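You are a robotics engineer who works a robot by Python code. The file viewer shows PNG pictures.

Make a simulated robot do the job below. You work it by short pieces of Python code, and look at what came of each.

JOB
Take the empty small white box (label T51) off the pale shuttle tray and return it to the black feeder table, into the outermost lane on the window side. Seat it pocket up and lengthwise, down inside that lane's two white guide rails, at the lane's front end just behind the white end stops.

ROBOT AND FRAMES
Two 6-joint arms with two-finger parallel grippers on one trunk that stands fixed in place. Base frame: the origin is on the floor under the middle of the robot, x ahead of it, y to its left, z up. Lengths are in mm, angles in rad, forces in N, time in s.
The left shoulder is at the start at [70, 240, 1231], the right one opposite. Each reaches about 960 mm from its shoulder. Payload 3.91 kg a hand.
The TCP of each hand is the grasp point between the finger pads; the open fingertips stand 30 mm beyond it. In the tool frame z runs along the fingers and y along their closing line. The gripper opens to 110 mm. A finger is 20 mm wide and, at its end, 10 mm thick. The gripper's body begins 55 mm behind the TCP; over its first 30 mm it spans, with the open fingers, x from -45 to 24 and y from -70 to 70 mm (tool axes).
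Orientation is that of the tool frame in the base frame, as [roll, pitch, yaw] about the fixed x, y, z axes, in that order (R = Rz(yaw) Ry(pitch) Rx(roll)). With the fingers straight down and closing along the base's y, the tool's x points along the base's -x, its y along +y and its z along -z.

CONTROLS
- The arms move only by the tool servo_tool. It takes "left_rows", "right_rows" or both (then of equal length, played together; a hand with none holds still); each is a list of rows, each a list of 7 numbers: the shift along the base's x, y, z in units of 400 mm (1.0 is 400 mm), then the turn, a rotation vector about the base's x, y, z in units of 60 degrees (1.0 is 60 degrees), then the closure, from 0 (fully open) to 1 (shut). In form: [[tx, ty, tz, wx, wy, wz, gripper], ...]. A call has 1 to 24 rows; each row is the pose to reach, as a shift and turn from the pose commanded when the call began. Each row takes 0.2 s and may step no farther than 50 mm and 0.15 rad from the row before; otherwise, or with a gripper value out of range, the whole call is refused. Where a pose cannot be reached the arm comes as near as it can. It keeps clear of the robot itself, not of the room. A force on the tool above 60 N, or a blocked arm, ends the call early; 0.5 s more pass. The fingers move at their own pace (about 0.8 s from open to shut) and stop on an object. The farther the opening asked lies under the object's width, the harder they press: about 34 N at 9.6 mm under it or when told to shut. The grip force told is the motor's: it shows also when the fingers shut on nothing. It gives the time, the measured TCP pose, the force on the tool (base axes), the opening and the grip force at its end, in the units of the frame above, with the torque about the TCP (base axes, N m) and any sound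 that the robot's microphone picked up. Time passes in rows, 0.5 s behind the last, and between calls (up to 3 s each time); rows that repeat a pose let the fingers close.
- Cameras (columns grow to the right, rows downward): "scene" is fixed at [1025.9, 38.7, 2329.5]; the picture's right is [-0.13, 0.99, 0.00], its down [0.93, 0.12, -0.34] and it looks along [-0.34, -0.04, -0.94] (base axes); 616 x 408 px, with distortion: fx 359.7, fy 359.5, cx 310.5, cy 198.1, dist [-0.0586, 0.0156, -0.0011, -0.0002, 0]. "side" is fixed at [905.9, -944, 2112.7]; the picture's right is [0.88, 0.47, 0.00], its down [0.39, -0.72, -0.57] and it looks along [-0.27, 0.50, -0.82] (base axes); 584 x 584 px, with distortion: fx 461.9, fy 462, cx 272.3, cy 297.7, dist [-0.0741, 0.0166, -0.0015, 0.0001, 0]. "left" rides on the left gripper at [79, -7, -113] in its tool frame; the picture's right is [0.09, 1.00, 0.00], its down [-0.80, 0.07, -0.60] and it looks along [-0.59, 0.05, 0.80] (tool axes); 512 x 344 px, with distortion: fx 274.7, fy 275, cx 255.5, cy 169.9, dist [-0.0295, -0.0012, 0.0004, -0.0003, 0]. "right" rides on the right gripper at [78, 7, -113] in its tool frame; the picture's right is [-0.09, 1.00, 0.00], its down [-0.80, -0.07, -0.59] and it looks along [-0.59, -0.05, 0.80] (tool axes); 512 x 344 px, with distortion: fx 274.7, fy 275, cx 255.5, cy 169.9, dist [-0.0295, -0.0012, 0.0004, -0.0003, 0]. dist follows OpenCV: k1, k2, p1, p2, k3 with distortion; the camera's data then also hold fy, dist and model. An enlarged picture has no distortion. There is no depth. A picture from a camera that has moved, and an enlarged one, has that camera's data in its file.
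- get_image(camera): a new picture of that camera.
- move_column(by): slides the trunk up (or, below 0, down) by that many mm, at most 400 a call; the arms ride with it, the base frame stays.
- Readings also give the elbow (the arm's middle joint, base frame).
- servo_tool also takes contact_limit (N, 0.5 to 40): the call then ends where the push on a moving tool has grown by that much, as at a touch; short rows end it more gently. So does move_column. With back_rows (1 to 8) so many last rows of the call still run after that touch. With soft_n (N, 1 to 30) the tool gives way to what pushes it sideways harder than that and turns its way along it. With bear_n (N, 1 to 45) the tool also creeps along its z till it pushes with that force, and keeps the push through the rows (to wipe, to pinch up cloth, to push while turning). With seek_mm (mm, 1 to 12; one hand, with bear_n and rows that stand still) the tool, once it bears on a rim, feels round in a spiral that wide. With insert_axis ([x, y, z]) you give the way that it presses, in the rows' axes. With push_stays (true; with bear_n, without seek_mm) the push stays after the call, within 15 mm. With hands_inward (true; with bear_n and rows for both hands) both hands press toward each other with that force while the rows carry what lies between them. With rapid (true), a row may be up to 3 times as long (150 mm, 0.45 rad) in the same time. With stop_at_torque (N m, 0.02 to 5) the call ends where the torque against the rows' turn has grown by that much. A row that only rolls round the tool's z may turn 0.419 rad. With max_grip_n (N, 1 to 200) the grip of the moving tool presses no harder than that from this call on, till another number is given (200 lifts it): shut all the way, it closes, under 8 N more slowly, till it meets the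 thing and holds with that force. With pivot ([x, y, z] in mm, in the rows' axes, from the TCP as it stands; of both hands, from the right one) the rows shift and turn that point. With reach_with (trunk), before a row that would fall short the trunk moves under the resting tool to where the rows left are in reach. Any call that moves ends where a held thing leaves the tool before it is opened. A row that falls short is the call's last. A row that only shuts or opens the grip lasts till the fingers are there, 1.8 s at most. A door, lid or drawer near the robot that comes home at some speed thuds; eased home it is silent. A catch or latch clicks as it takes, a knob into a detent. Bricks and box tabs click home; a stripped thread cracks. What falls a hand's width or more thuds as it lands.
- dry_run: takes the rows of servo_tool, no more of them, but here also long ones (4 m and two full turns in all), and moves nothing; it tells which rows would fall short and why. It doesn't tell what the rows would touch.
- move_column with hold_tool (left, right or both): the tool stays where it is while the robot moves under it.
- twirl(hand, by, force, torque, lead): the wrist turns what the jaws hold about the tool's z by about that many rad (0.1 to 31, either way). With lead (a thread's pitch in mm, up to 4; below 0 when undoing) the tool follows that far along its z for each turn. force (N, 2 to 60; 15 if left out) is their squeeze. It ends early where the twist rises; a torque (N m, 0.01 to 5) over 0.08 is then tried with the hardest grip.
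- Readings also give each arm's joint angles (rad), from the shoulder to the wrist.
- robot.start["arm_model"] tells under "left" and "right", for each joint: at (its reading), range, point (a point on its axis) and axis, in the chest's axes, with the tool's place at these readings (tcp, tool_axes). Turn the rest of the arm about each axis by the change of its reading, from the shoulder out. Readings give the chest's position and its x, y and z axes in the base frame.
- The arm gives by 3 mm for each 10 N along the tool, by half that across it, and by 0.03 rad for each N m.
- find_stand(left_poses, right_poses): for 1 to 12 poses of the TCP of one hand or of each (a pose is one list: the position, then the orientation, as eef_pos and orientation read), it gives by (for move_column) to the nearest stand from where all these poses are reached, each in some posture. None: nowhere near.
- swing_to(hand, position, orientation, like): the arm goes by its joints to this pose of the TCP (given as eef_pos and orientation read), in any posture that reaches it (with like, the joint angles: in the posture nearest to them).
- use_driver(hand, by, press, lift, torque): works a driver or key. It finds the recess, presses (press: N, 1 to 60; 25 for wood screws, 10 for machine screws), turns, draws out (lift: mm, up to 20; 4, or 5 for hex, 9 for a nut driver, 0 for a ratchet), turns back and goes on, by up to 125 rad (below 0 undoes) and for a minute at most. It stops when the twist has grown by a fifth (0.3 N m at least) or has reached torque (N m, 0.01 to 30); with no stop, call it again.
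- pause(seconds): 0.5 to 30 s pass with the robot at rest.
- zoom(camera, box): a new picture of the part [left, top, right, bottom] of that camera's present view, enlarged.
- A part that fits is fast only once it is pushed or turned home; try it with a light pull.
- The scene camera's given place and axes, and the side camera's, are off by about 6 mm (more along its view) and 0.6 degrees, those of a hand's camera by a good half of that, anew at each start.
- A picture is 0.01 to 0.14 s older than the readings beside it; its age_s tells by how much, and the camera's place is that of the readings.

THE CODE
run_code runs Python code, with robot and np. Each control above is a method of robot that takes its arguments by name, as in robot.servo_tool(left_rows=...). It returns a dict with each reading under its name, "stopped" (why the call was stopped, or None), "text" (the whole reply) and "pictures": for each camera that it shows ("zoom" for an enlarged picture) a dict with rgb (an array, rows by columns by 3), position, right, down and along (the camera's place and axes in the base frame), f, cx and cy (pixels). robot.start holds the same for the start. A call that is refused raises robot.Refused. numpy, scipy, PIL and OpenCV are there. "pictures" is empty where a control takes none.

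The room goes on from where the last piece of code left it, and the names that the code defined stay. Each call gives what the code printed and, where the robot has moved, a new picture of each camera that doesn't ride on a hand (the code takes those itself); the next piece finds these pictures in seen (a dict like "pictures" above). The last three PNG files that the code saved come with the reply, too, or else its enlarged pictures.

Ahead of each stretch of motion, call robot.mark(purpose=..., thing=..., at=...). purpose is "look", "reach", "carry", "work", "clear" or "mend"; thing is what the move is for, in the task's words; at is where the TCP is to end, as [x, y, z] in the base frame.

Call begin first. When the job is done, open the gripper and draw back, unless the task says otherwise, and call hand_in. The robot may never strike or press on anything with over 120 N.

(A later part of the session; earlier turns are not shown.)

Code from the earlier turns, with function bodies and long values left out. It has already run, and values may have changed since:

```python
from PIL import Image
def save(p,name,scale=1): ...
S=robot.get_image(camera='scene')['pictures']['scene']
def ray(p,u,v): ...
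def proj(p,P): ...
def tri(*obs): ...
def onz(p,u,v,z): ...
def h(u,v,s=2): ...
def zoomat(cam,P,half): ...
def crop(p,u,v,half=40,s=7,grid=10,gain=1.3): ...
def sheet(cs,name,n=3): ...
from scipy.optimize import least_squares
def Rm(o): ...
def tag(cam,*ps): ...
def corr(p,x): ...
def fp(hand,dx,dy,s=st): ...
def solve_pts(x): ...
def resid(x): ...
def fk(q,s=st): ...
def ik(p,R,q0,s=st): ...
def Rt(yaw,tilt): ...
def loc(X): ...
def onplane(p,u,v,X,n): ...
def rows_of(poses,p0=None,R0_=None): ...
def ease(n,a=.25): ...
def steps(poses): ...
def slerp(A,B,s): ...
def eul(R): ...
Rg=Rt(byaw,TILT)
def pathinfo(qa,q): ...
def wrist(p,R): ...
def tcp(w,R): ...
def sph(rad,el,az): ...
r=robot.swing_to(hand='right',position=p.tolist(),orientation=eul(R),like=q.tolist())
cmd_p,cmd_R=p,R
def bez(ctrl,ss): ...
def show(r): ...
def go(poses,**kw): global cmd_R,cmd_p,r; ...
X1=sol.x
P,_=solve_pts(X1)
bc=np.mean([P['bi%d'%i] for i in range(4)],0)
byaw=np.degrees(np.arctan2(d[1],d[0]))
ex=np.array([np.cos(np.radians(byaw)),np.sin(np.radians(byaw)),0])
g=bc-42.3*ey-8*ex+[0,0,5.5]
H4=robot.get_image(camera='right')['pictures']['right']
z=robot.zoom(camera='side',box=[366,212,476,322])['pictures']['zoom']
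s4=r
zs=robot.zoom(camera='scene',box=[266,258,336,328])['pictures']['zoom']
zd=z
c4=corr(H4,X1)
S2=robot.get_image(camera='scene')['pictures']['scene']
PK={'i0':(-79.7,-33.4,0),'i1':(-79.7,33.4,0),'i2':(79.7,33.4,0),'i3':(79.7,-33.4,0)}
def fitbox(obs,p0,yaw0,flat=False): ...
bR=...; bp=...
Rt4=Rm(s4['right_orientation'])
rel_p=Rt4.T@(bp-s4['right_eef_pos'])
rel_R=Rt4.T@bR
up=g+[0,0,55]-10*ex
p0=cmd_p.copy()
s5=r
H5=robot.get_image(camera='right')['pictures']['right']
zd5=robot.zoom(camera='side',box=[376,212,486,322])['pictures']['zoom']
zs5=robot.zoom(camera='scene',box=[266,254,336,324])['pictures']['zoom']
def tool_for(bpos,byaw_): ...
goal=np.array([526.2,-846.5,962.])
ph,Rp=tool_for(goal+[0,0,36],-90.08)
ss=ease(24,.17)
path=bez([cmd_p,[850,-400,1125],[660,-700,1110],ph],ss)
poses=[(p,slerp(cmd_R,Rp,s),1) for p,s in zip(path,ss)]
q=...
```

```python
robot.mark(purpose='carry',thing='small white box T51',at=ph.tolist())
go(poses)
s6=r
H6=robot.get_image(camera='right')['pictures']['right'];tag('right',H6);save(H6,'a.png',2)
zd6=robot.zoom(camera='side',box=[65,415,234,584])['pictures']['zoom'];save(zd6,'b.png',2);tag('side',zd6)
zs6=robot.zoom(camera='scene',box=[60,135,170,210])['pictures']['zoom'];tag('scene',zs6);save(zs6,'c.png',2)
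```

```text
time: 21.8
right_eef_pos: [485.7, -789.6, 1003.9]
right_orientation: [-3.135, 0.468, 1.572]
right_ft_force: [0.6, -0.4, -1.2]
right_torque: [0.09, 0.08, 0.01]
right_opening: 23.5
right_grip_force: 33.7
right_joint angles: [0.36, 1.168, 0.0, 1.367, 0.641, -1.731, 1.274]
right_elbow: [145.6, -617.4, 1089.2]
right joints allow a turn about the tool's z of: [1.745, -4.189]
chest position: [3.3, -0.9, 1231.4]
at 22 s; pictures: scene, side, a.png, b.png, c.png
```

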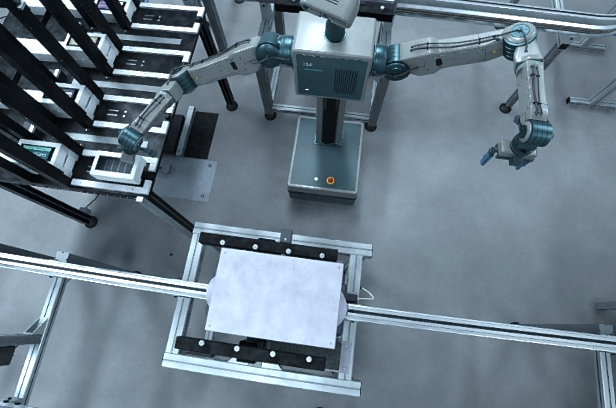

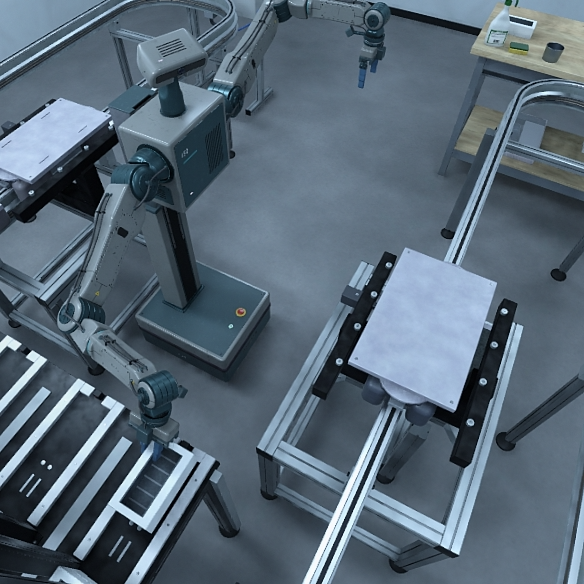

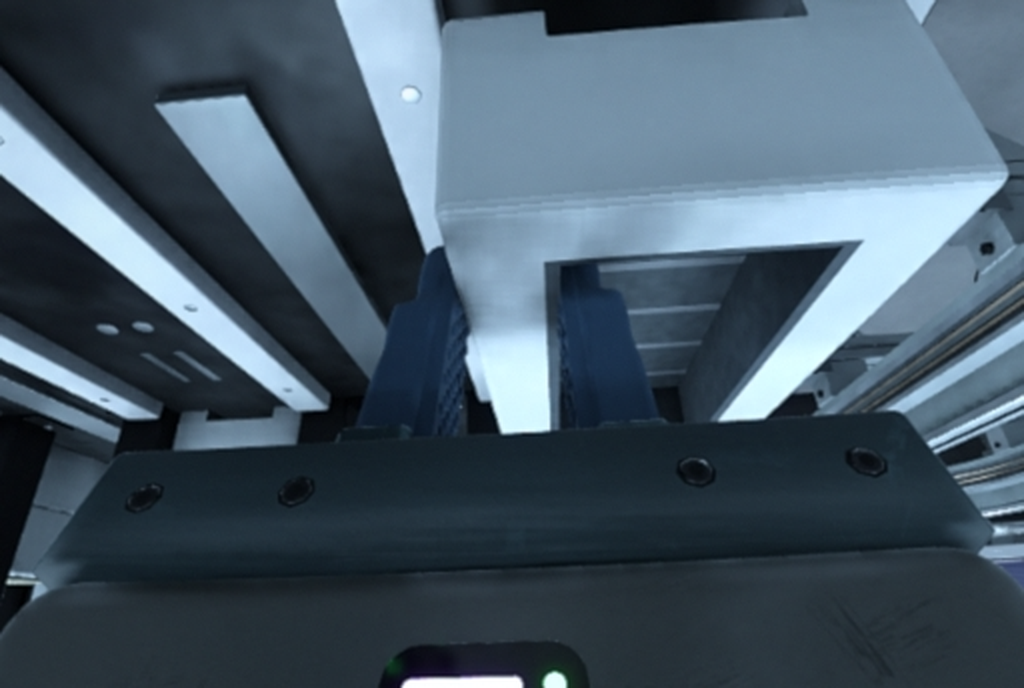

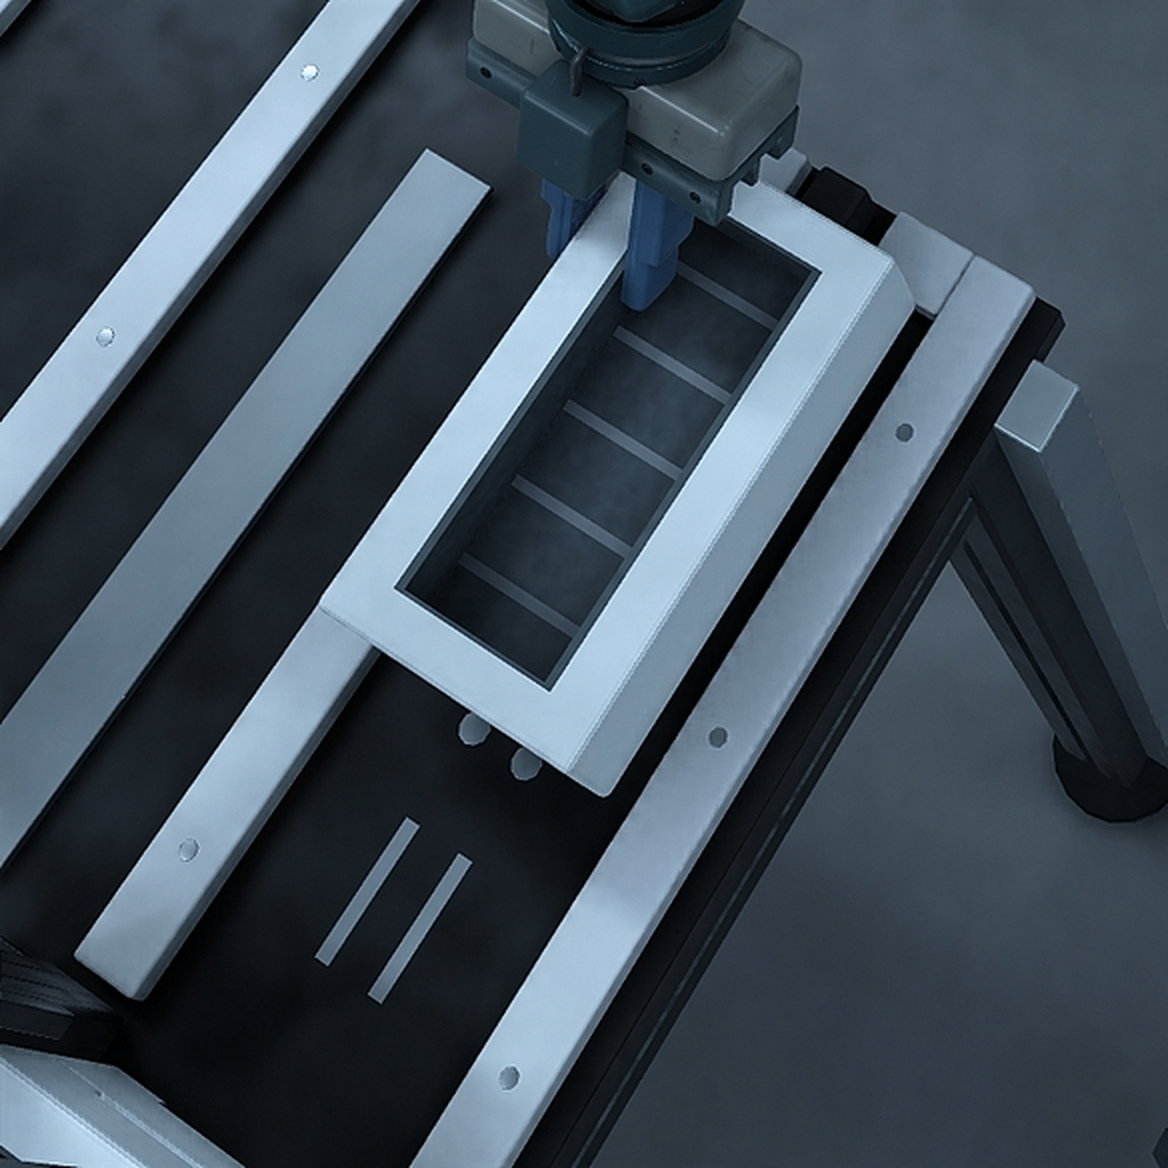

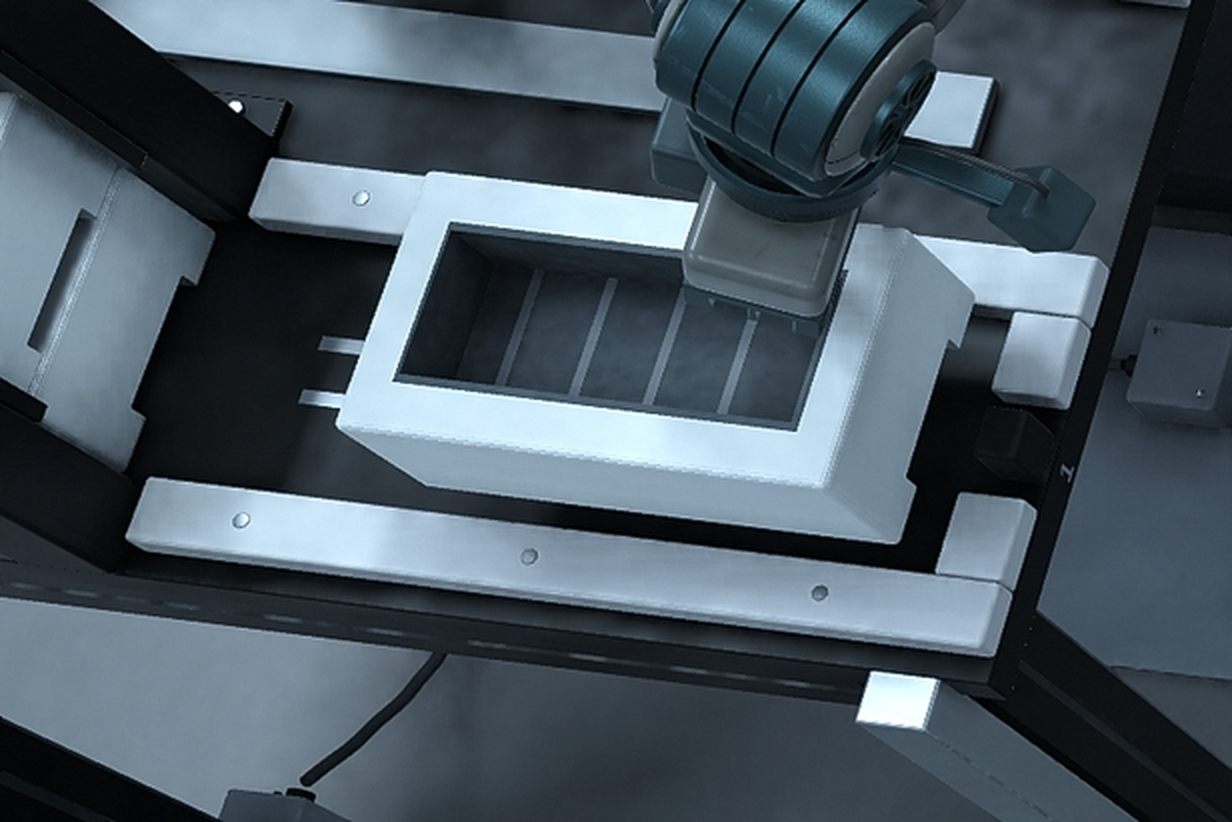

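```python
b6,bR6=fitbox([(zd6,*h(823,272),'i1'),(zd6,*h(551,692),'i2'),(zd6,*h(393,587),'i3'),(zs6,*h(797,431),'i1'),(zs6,*h(392,381),'i2'),(zs6,*h(449,222),'i3')],goal,-90)
R6=Rm(s6['right_orientation'])
print('expected',s6['right_eef_pos']+R6@rel_p,np.degrees(eul(R6@rel_R)).round(2).tolist())
cs,cd,ch=corr(zs6,X1),corr(zd6,X1),corr(H6,X1)
print('screw by hand cam',onz(ch,*h(411,94),916),P['s_in1'])
print('rail edges hand',onz(ch,*h(336,1),915),onz(ch,*h(436,1),915),onz(ch,*h(424,248),915))
print('bottom corners',tri((cs,*h(899,545)),(cd,*h(916,305))),tri((cs,*h(426,486)),(cd,*h(606,798))))
for u in [(1011,315),(991,386),(957,493),(936,571),(988,408),(973,452)]: print('stop top rear',onz(cs,*h(*u),914.5))
for u in [(150,477),(500,520),(934,572)]: print('outer rail inner edge',onz(cs,*h(*u),914.5))
for u in [(270,232),(395,245)]: print('inner rail foot',onz(cs,*h(*u),900.7))
for u in [(143,1001),(376,652)]: print('inner rail foot',onz(cd,*h(*u),900.7))
for u in [(412,1165),(934,319)]: print('outer rail inner edge',onz(cd,*h(*u),914.5))
print('sensor',tri((cs,*h(988,408)),(cd,*h(801,203))),tri((cs,*h(1026,411)),(cd,*h(824,167))))
```

```text
box [ 527.7 -846.6  999.6] [-1.49, -0.04, -90.23] [0.1 0.4 0.6 0.2 0.4 0.3]
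expected [ 527.7 -848.5  998.4] [-0.31, 0.0, -89.89]
screw by hand cam [ 455.8 -789.7  916. ] [ 454.7 -788.3  916. ]
rail edges hand [ 442.3 -758.2  915. ] [ 469.7 -761.2  915. ] [ 441.3 -872.8  915. ]
bottom corners (array([ 581.4, -750.6,  936.9]), [0.1, 0.1]) (array([ 580.8, -943.6,  937.1]), [0.4, 0.4])
stop top rear [ 470.8 -747.   914.5]
stop top rear [ 502.5 -746.3  914.5]
stop top rear [ 549.6 -746.7  914.5]
stop top rear [ 583.1 -745.5  914.5]
stop top rear [ 512.  -744.8  914.5]
stop top rear [ 531.5 -745.4  914.5]
outer rail inner edge [  584.4 -1071.3   914.5]
outer rail inner edge [ 584.3 -925.3  914.5]
outer rail inner edge [ 583.7 -746.2  914.5]
inner rail foot [  468.  -1071.4   900.7]
inner rail foot [  467.1 -1017.7   900.7]
inner rail foot [  467.1 -1072.2   900.7]
inner rail foot [ 465.7 -945.5  900.7]
outer rail inner edge [  584.6 -1063.7   914.5]
outer rail inner edge [ 584.3 -748.   914.5]
sensor (array([ 516.6, -737.9,  926.8]), [0.0, 0.0]) (array([ 516.4, -721.9,  927.6]), [0.2, 0.2])
at 22 s; pictures: none, as the robot has not moved
```

```python
p0=cmd_p.copy();dxy=np.array([-0.9,0.8,0])
robot.mark(purpose='carry',thing='small white box T51',at=(p0+dxy+[0,0,-37]).tolist())
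poses=[(p0+dxy*min(1,dz/10)+[0,0,-dz],cmd_R,1) for dz in (4,9,14,18,22,26,29,32,34,35.5,37,38,39)]
go(poses,contact_limit=5)
s7=r
zd7=robot.zoom(camera='side',box=[65,415,234,584])['pictures']['zoom'];save(zd7,'b.png',2);tag('side',zd7)
zs7=robot.zoom(camera='scene',box=[60,135,170,210])['pictures']['zoom'];tag('scene',zs7);save(zs7,'c.png',2)
H7=robot.get_image(camera='right')['pictures']['right'];tag('right',H7);save(H7,'a.png',2)
```

```text
time: 25.1
right_eef_pos: [482.9, -787.7, 968.6]
right_orientation: [-3.14, 0.467, 1.572]
right_ft_force: [0.6, 0.1, -0.6]
right_torque: [0.17, -0.07, -0.01]
right_opening: 23.5
right_grip_force: 34.2
right_joint angles: [0.291, 1.152, 0.0, 1.358, 0.642, -1.66, 1.306]
right_elbow: [133.7, -614.3, 1078.3]
right joints allow a turn about the tool's z of: [1.571, -4.189]
chest position: [3.1, -0.6, 1231.3]
stopped in row 13 (right hand): the force on the tool changed by as much as was asked; the commanded pose now lies on the row's line, as far along as the tool got
at 25 s; pictures: scene, side, b.png, c.png, a.png
```

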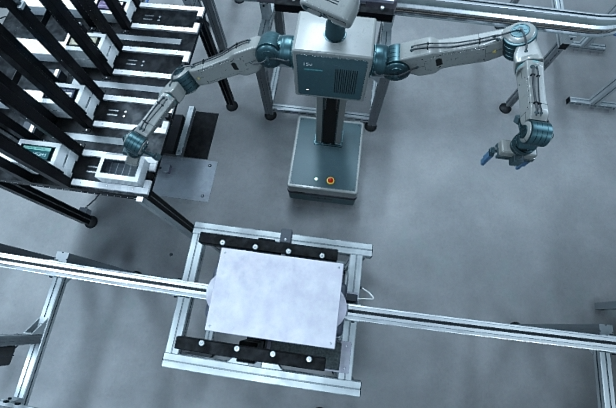

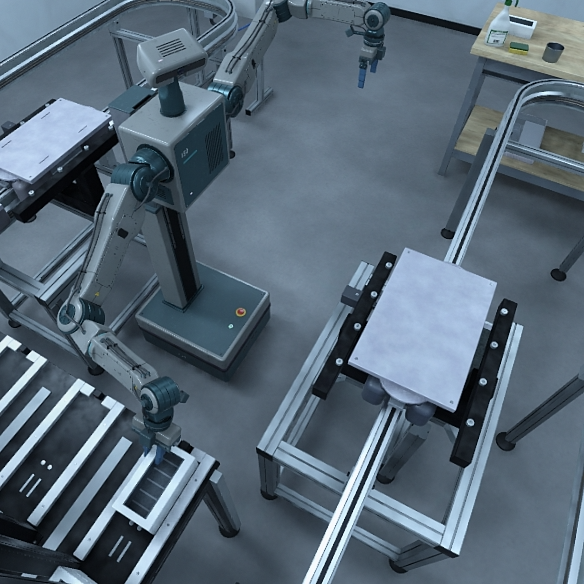

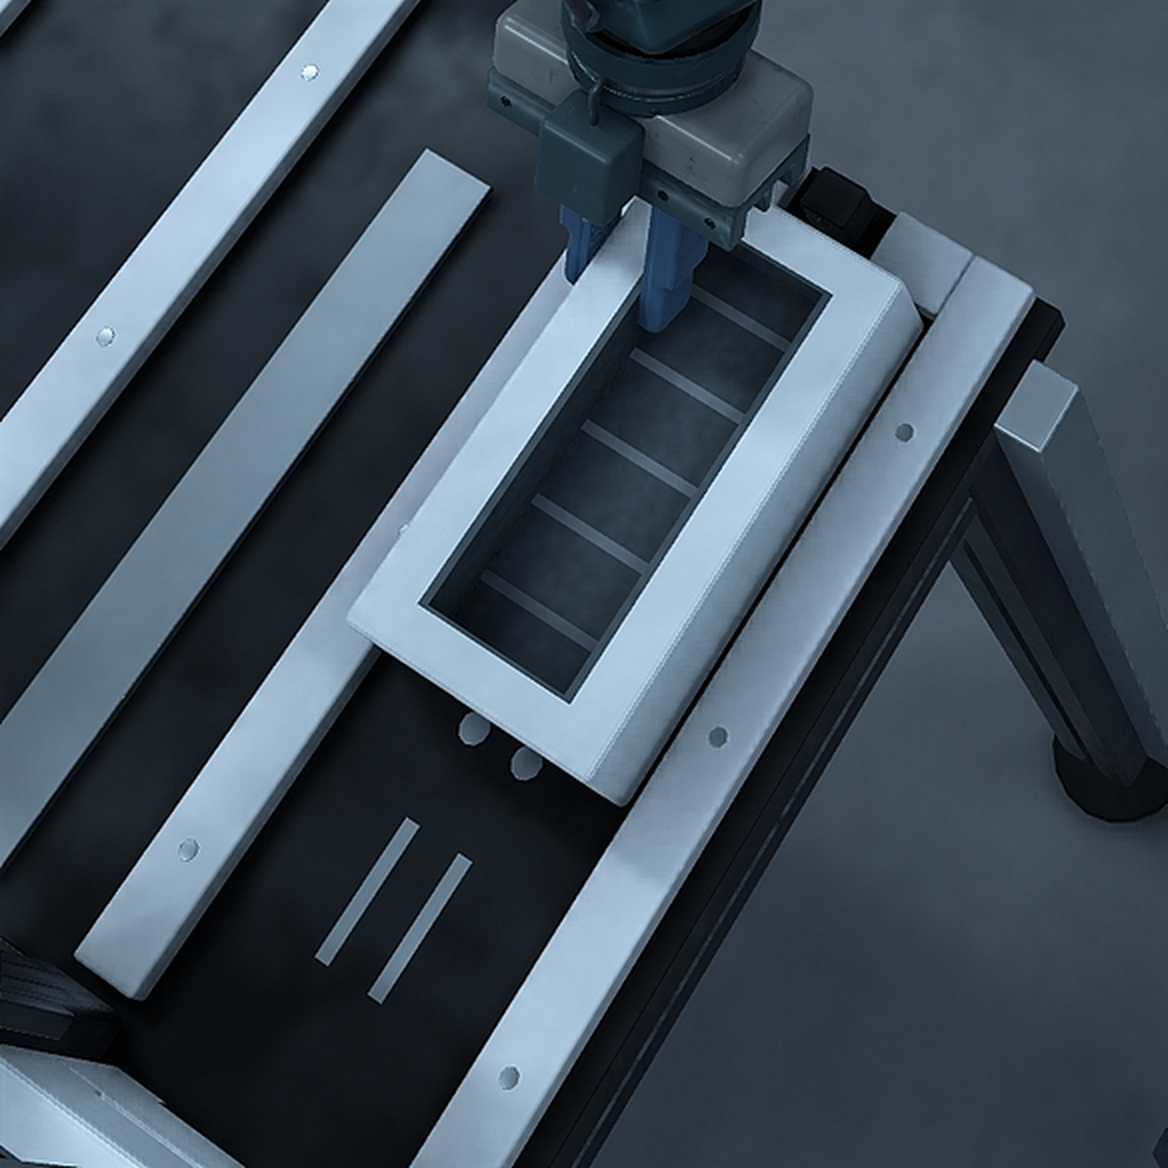

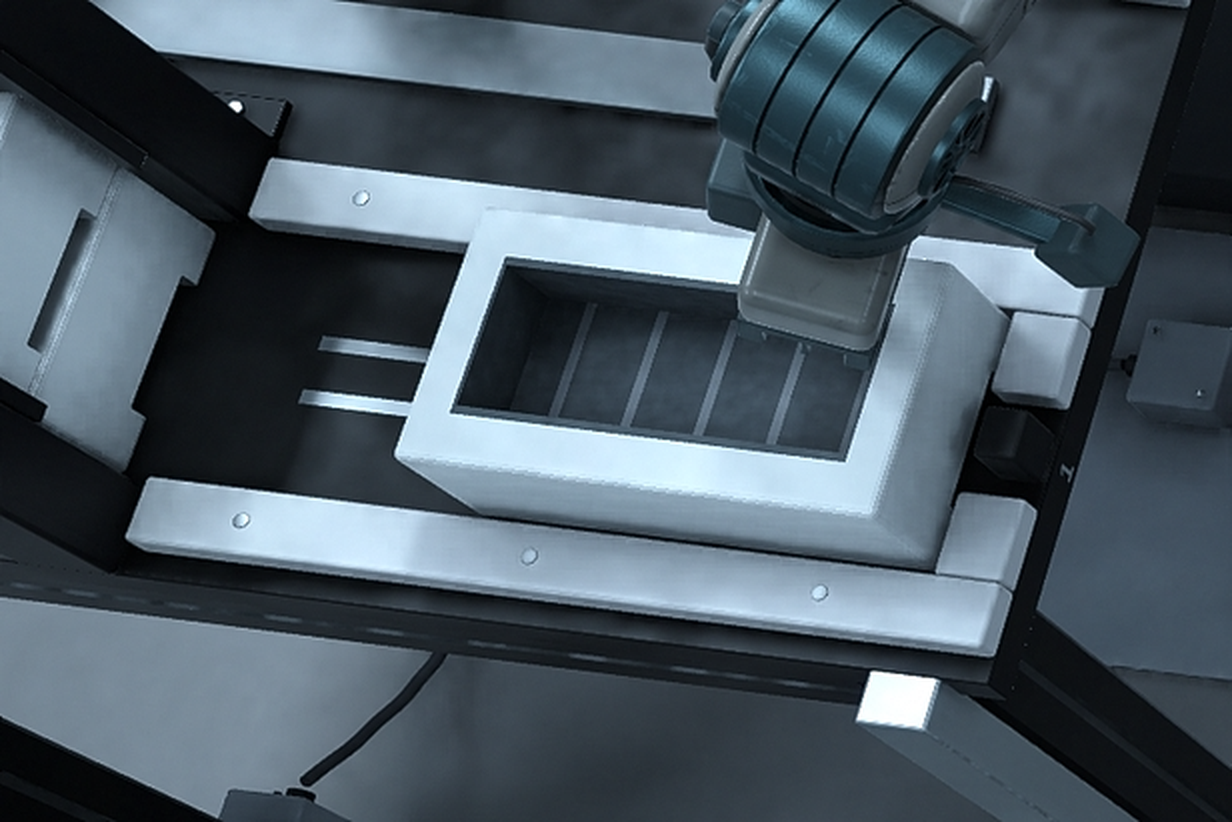

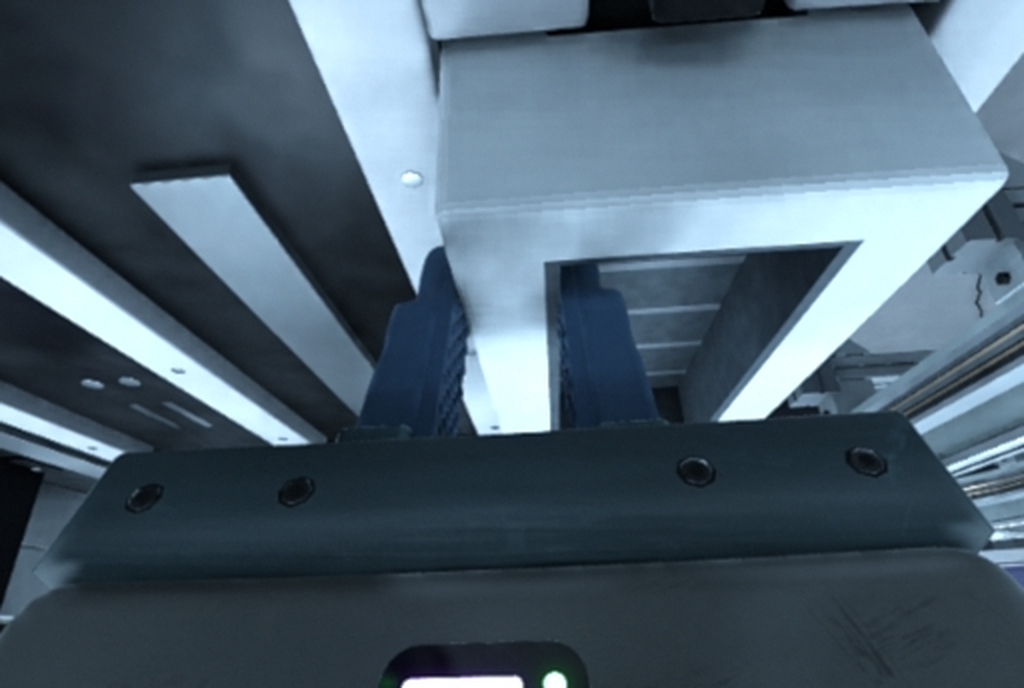

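```python
fitbox([(zd7,*h(833,296),'i1'),(zd7,*h(571,703),'i2'),(zd7,*h(418,602),'i3'),(zs7,*h(845,462),'i1'),(zs7,*h(451,412),'i2'),(zs7,*h(505,257),'i3')],goal,-90)
p0=cmd_p.copy();pe=p0+[20,95,150];Re=Rt(-80,38)
ss=ease(9,.3);path=bez([p0,p0+[0,0,110],pe],ss)
poses=[(p0,cmd_R,.55)]+[(p,slerp(cmd_R,Re,max(0,(s-.25)/.75)),.55 if p[2]-p0[2]<60 else 0) for p,s in zip(path,ss)]
q=np.array(r['right_joint angles'])
for p,R,c in poses: q,e=ik(p,R,q);print(p,c,q.round(2).tolist())
t=robot.dry_run(right_rows=rows_of(poses))['text'];print(t,steps(poses))
if 'every row' in t:
    robot.mark(purpose='clear',thing='small white box T51',at=pe.tolist())
    go(poses)
    zd8=robot.zoom(camera='side',box=[65,415,234,584])['pictures']['zoom'];save(zd8,'b.png',2);tag('side',zd8)
    zs8=robot.zoom(camera='scene',box=[60,135,170,210])['pictures']['zoom'];tag('scene',zs8);save(zs8,'c.png',2)
    H8=robot.get_image(camera='right')['pictures']['right'];tag('right',H8);save(H8,'a.png',2)
```

```text
box [ 525.2 -846.   963.4] [-1.4, 0.1, -90.32] [0.5 0.5 0.3 0.1 0.1 0.2]
[ 482.9 -787.7  968.6] 0.55 [0.3, 1.14, 0.0, 1.35, 0.63, -1.66, 1.3]
[ 482.9 -787.6  974.3] 0.55 [0.31, 1.15, 0.0, 1.35, 0.63, -1.67, 1.29]
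[ 483.1 -786.6  991.2] 0.55 [0.33, 1.16, 0.0, 1.37, 0.64, -1.7, 1.29]
[ 484.1 -782.  1018.3] 0.55 [0.37, 1.18, 0.0, 1.39, 0.65, -1.75, 1.28]
[ 486.2 -771.8 1046.8] 0 [0.38, 1.2, 0.0, 1.46, 0.64, -1.79, 1.27]
[ 489.6 -755.9 1072.4] 0 [0.41, 1.2, 0.0, 1.53, 0.61, -1.84, 1.26]
[ 494.  -734.9 1093.7] 0 [0.44, 1.18, 0.0, 1.6, 0.57, -1.89, 1.24]
[ 498.7 -712.5 1109. ] 0 [0.47, 1.15, 0.0, 1.67, 0.51, -1.95, 1.22]
[ 501.8 -697.7 1116.4] 0 [0.5, 1.12, 0.0, 1.71, 0.46, -1.98, 1.2]
[ 502.9 -692.7 1118.6] 0 [0.5, 1.11, 0.0, 1.72, 0.45, -2.0, 1.19]
every row is in reach (np.float64(30.302526926816274), 0.05549231927292313)
time: 28.9
right_eef_pos: [502.4, -692.1, 1117.3]
right_orientation: [3.134, 0.662, 1.737]
right_ft_force: [1.1, -0.7, 0.4]
right_torque: [-0.01, 0.02, -0.01]
right_opening: 110.2
right_grip_force: 0.0
right_joint angles: [0.492, 1.126, 0.0, 1.731, 0.469, -1.993, 1.211]
right_elbow: [173.4, -608.9, 1085.6]
right joints allow a turn about the tool's z of: [1.745, -4.189]
chest position: [2.5, -0.6, 1230.9]
at 29 s; pictures: scene, side, b.png, c.png, a.png
```

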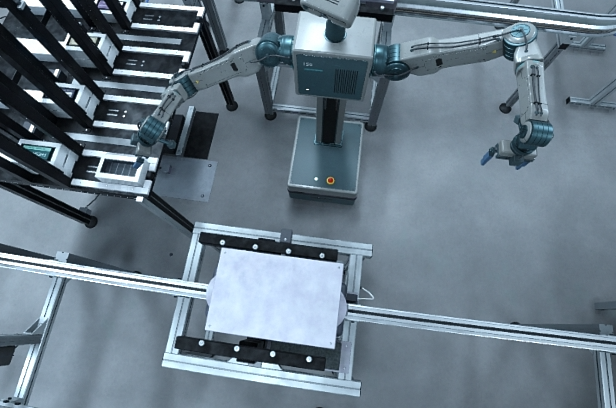

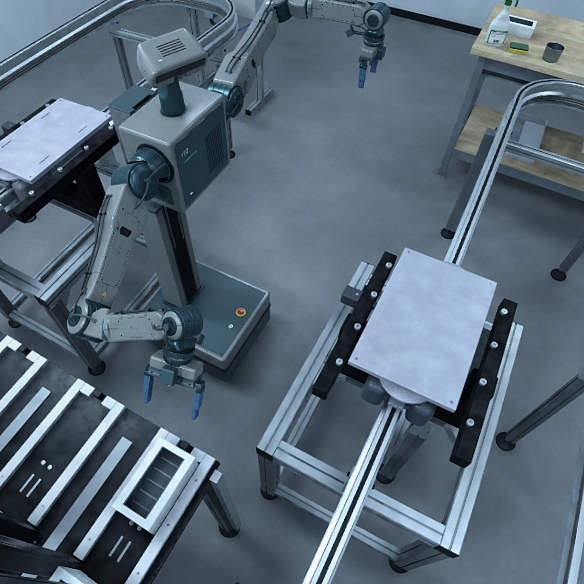

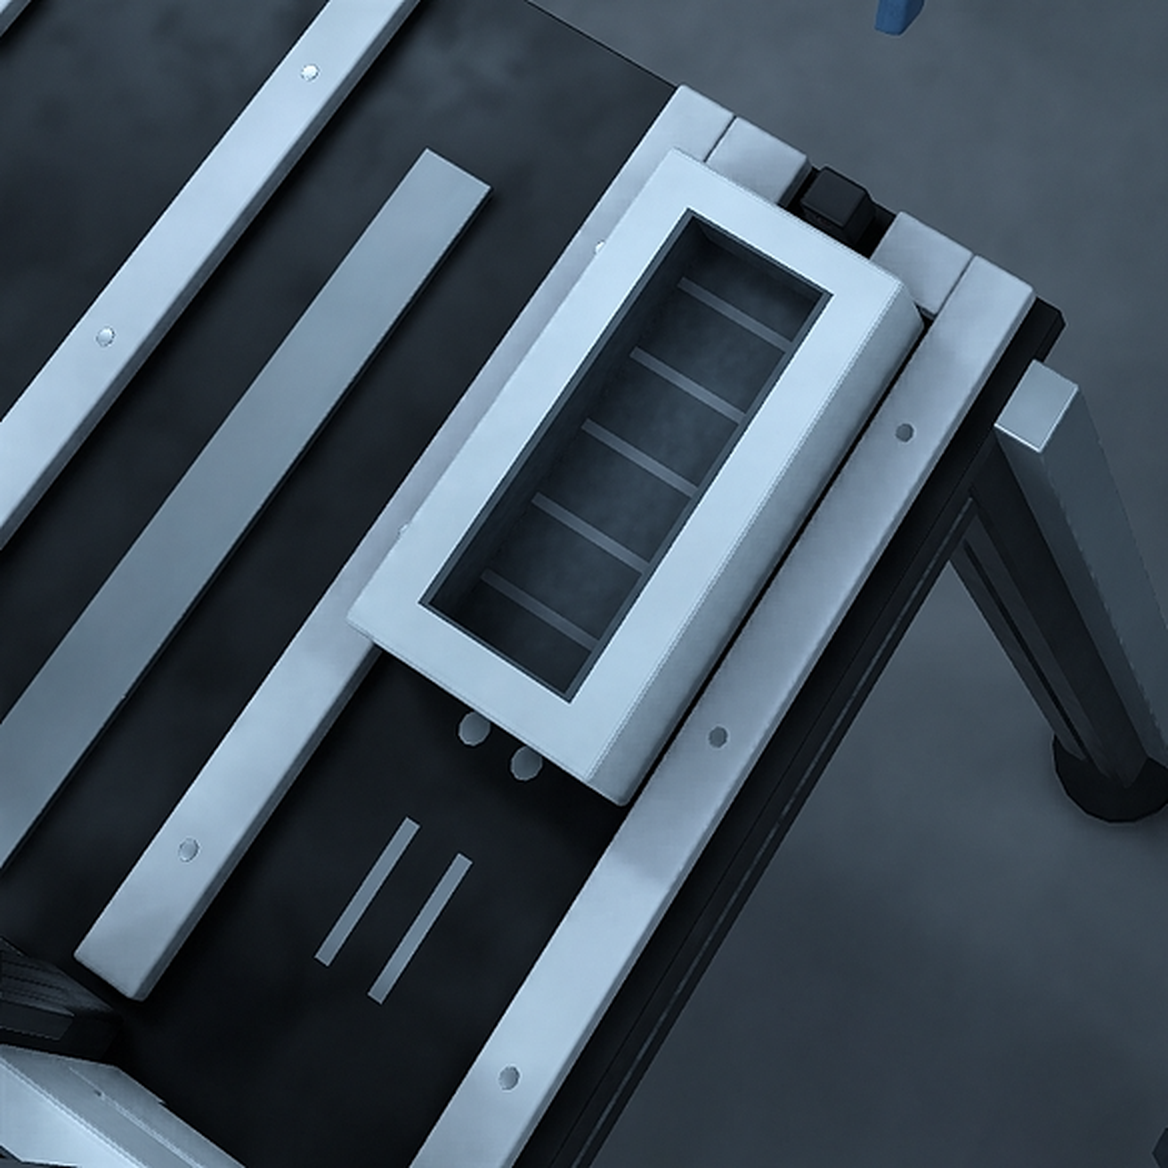

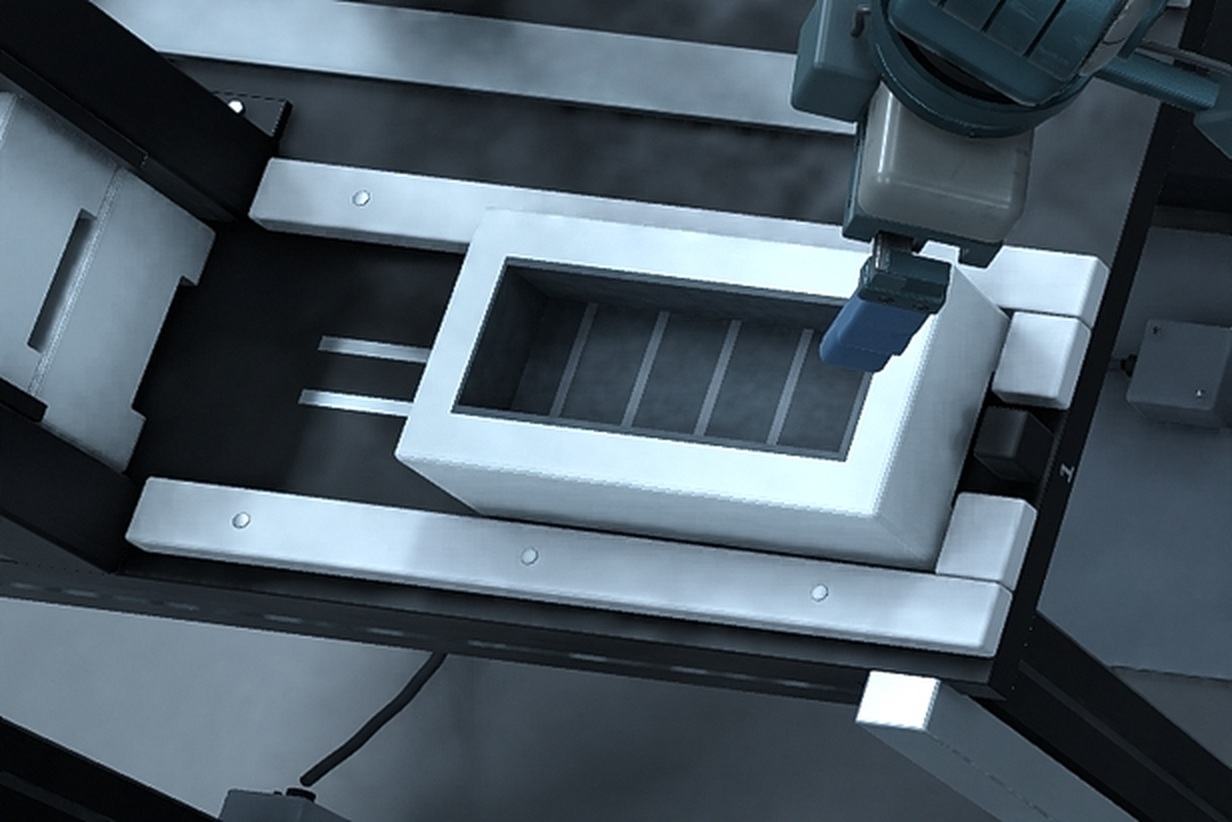

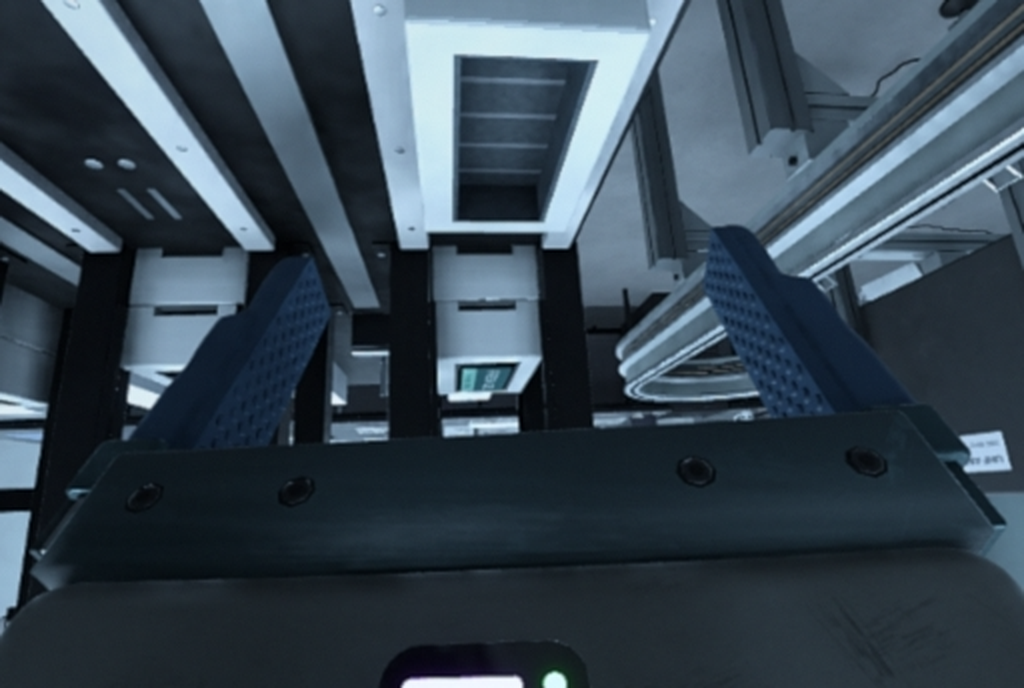

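```python
b,Rb=fitbox([(zd8,*h(833,296),'i1'),(zd8,*h(571,703),'i2'),(zd8,*h(418,602),'i3'),(zd8,*h(688,208),'i0'),(zs8,*h(845,462),'i1'),(zs8,*h(451,412),'i2'),(zs8,*h(505,257),'i3'),
(H8,*h(454,55),'i0'),(H8,*h(598,60),'i1'),(H8,*h(543,221),'i2'),(H8,*h(452,221),'i3')],goal,-90)
print('gap to stops',-746.3-(b[1]+96.7),'off lane centre',b[0]-526.1,'bottom over table',b[2]-62-900.7)
```

```text
box [ 525.3 -846.2  964.5] [-1.02, 0.65, -90.42] [0.6 0.8 0.4 0.6 1.2 0.4 0.3 0.4 1.  0.7 0.3]
gap to stops 3.1598433326942086 off lane centre -0.7945725916525817 bottom over table 1.8325311202687544
at 29 s; pictures: none, as the robot has not moved
```

Request:
hand_in()

```text
Handed in.
```

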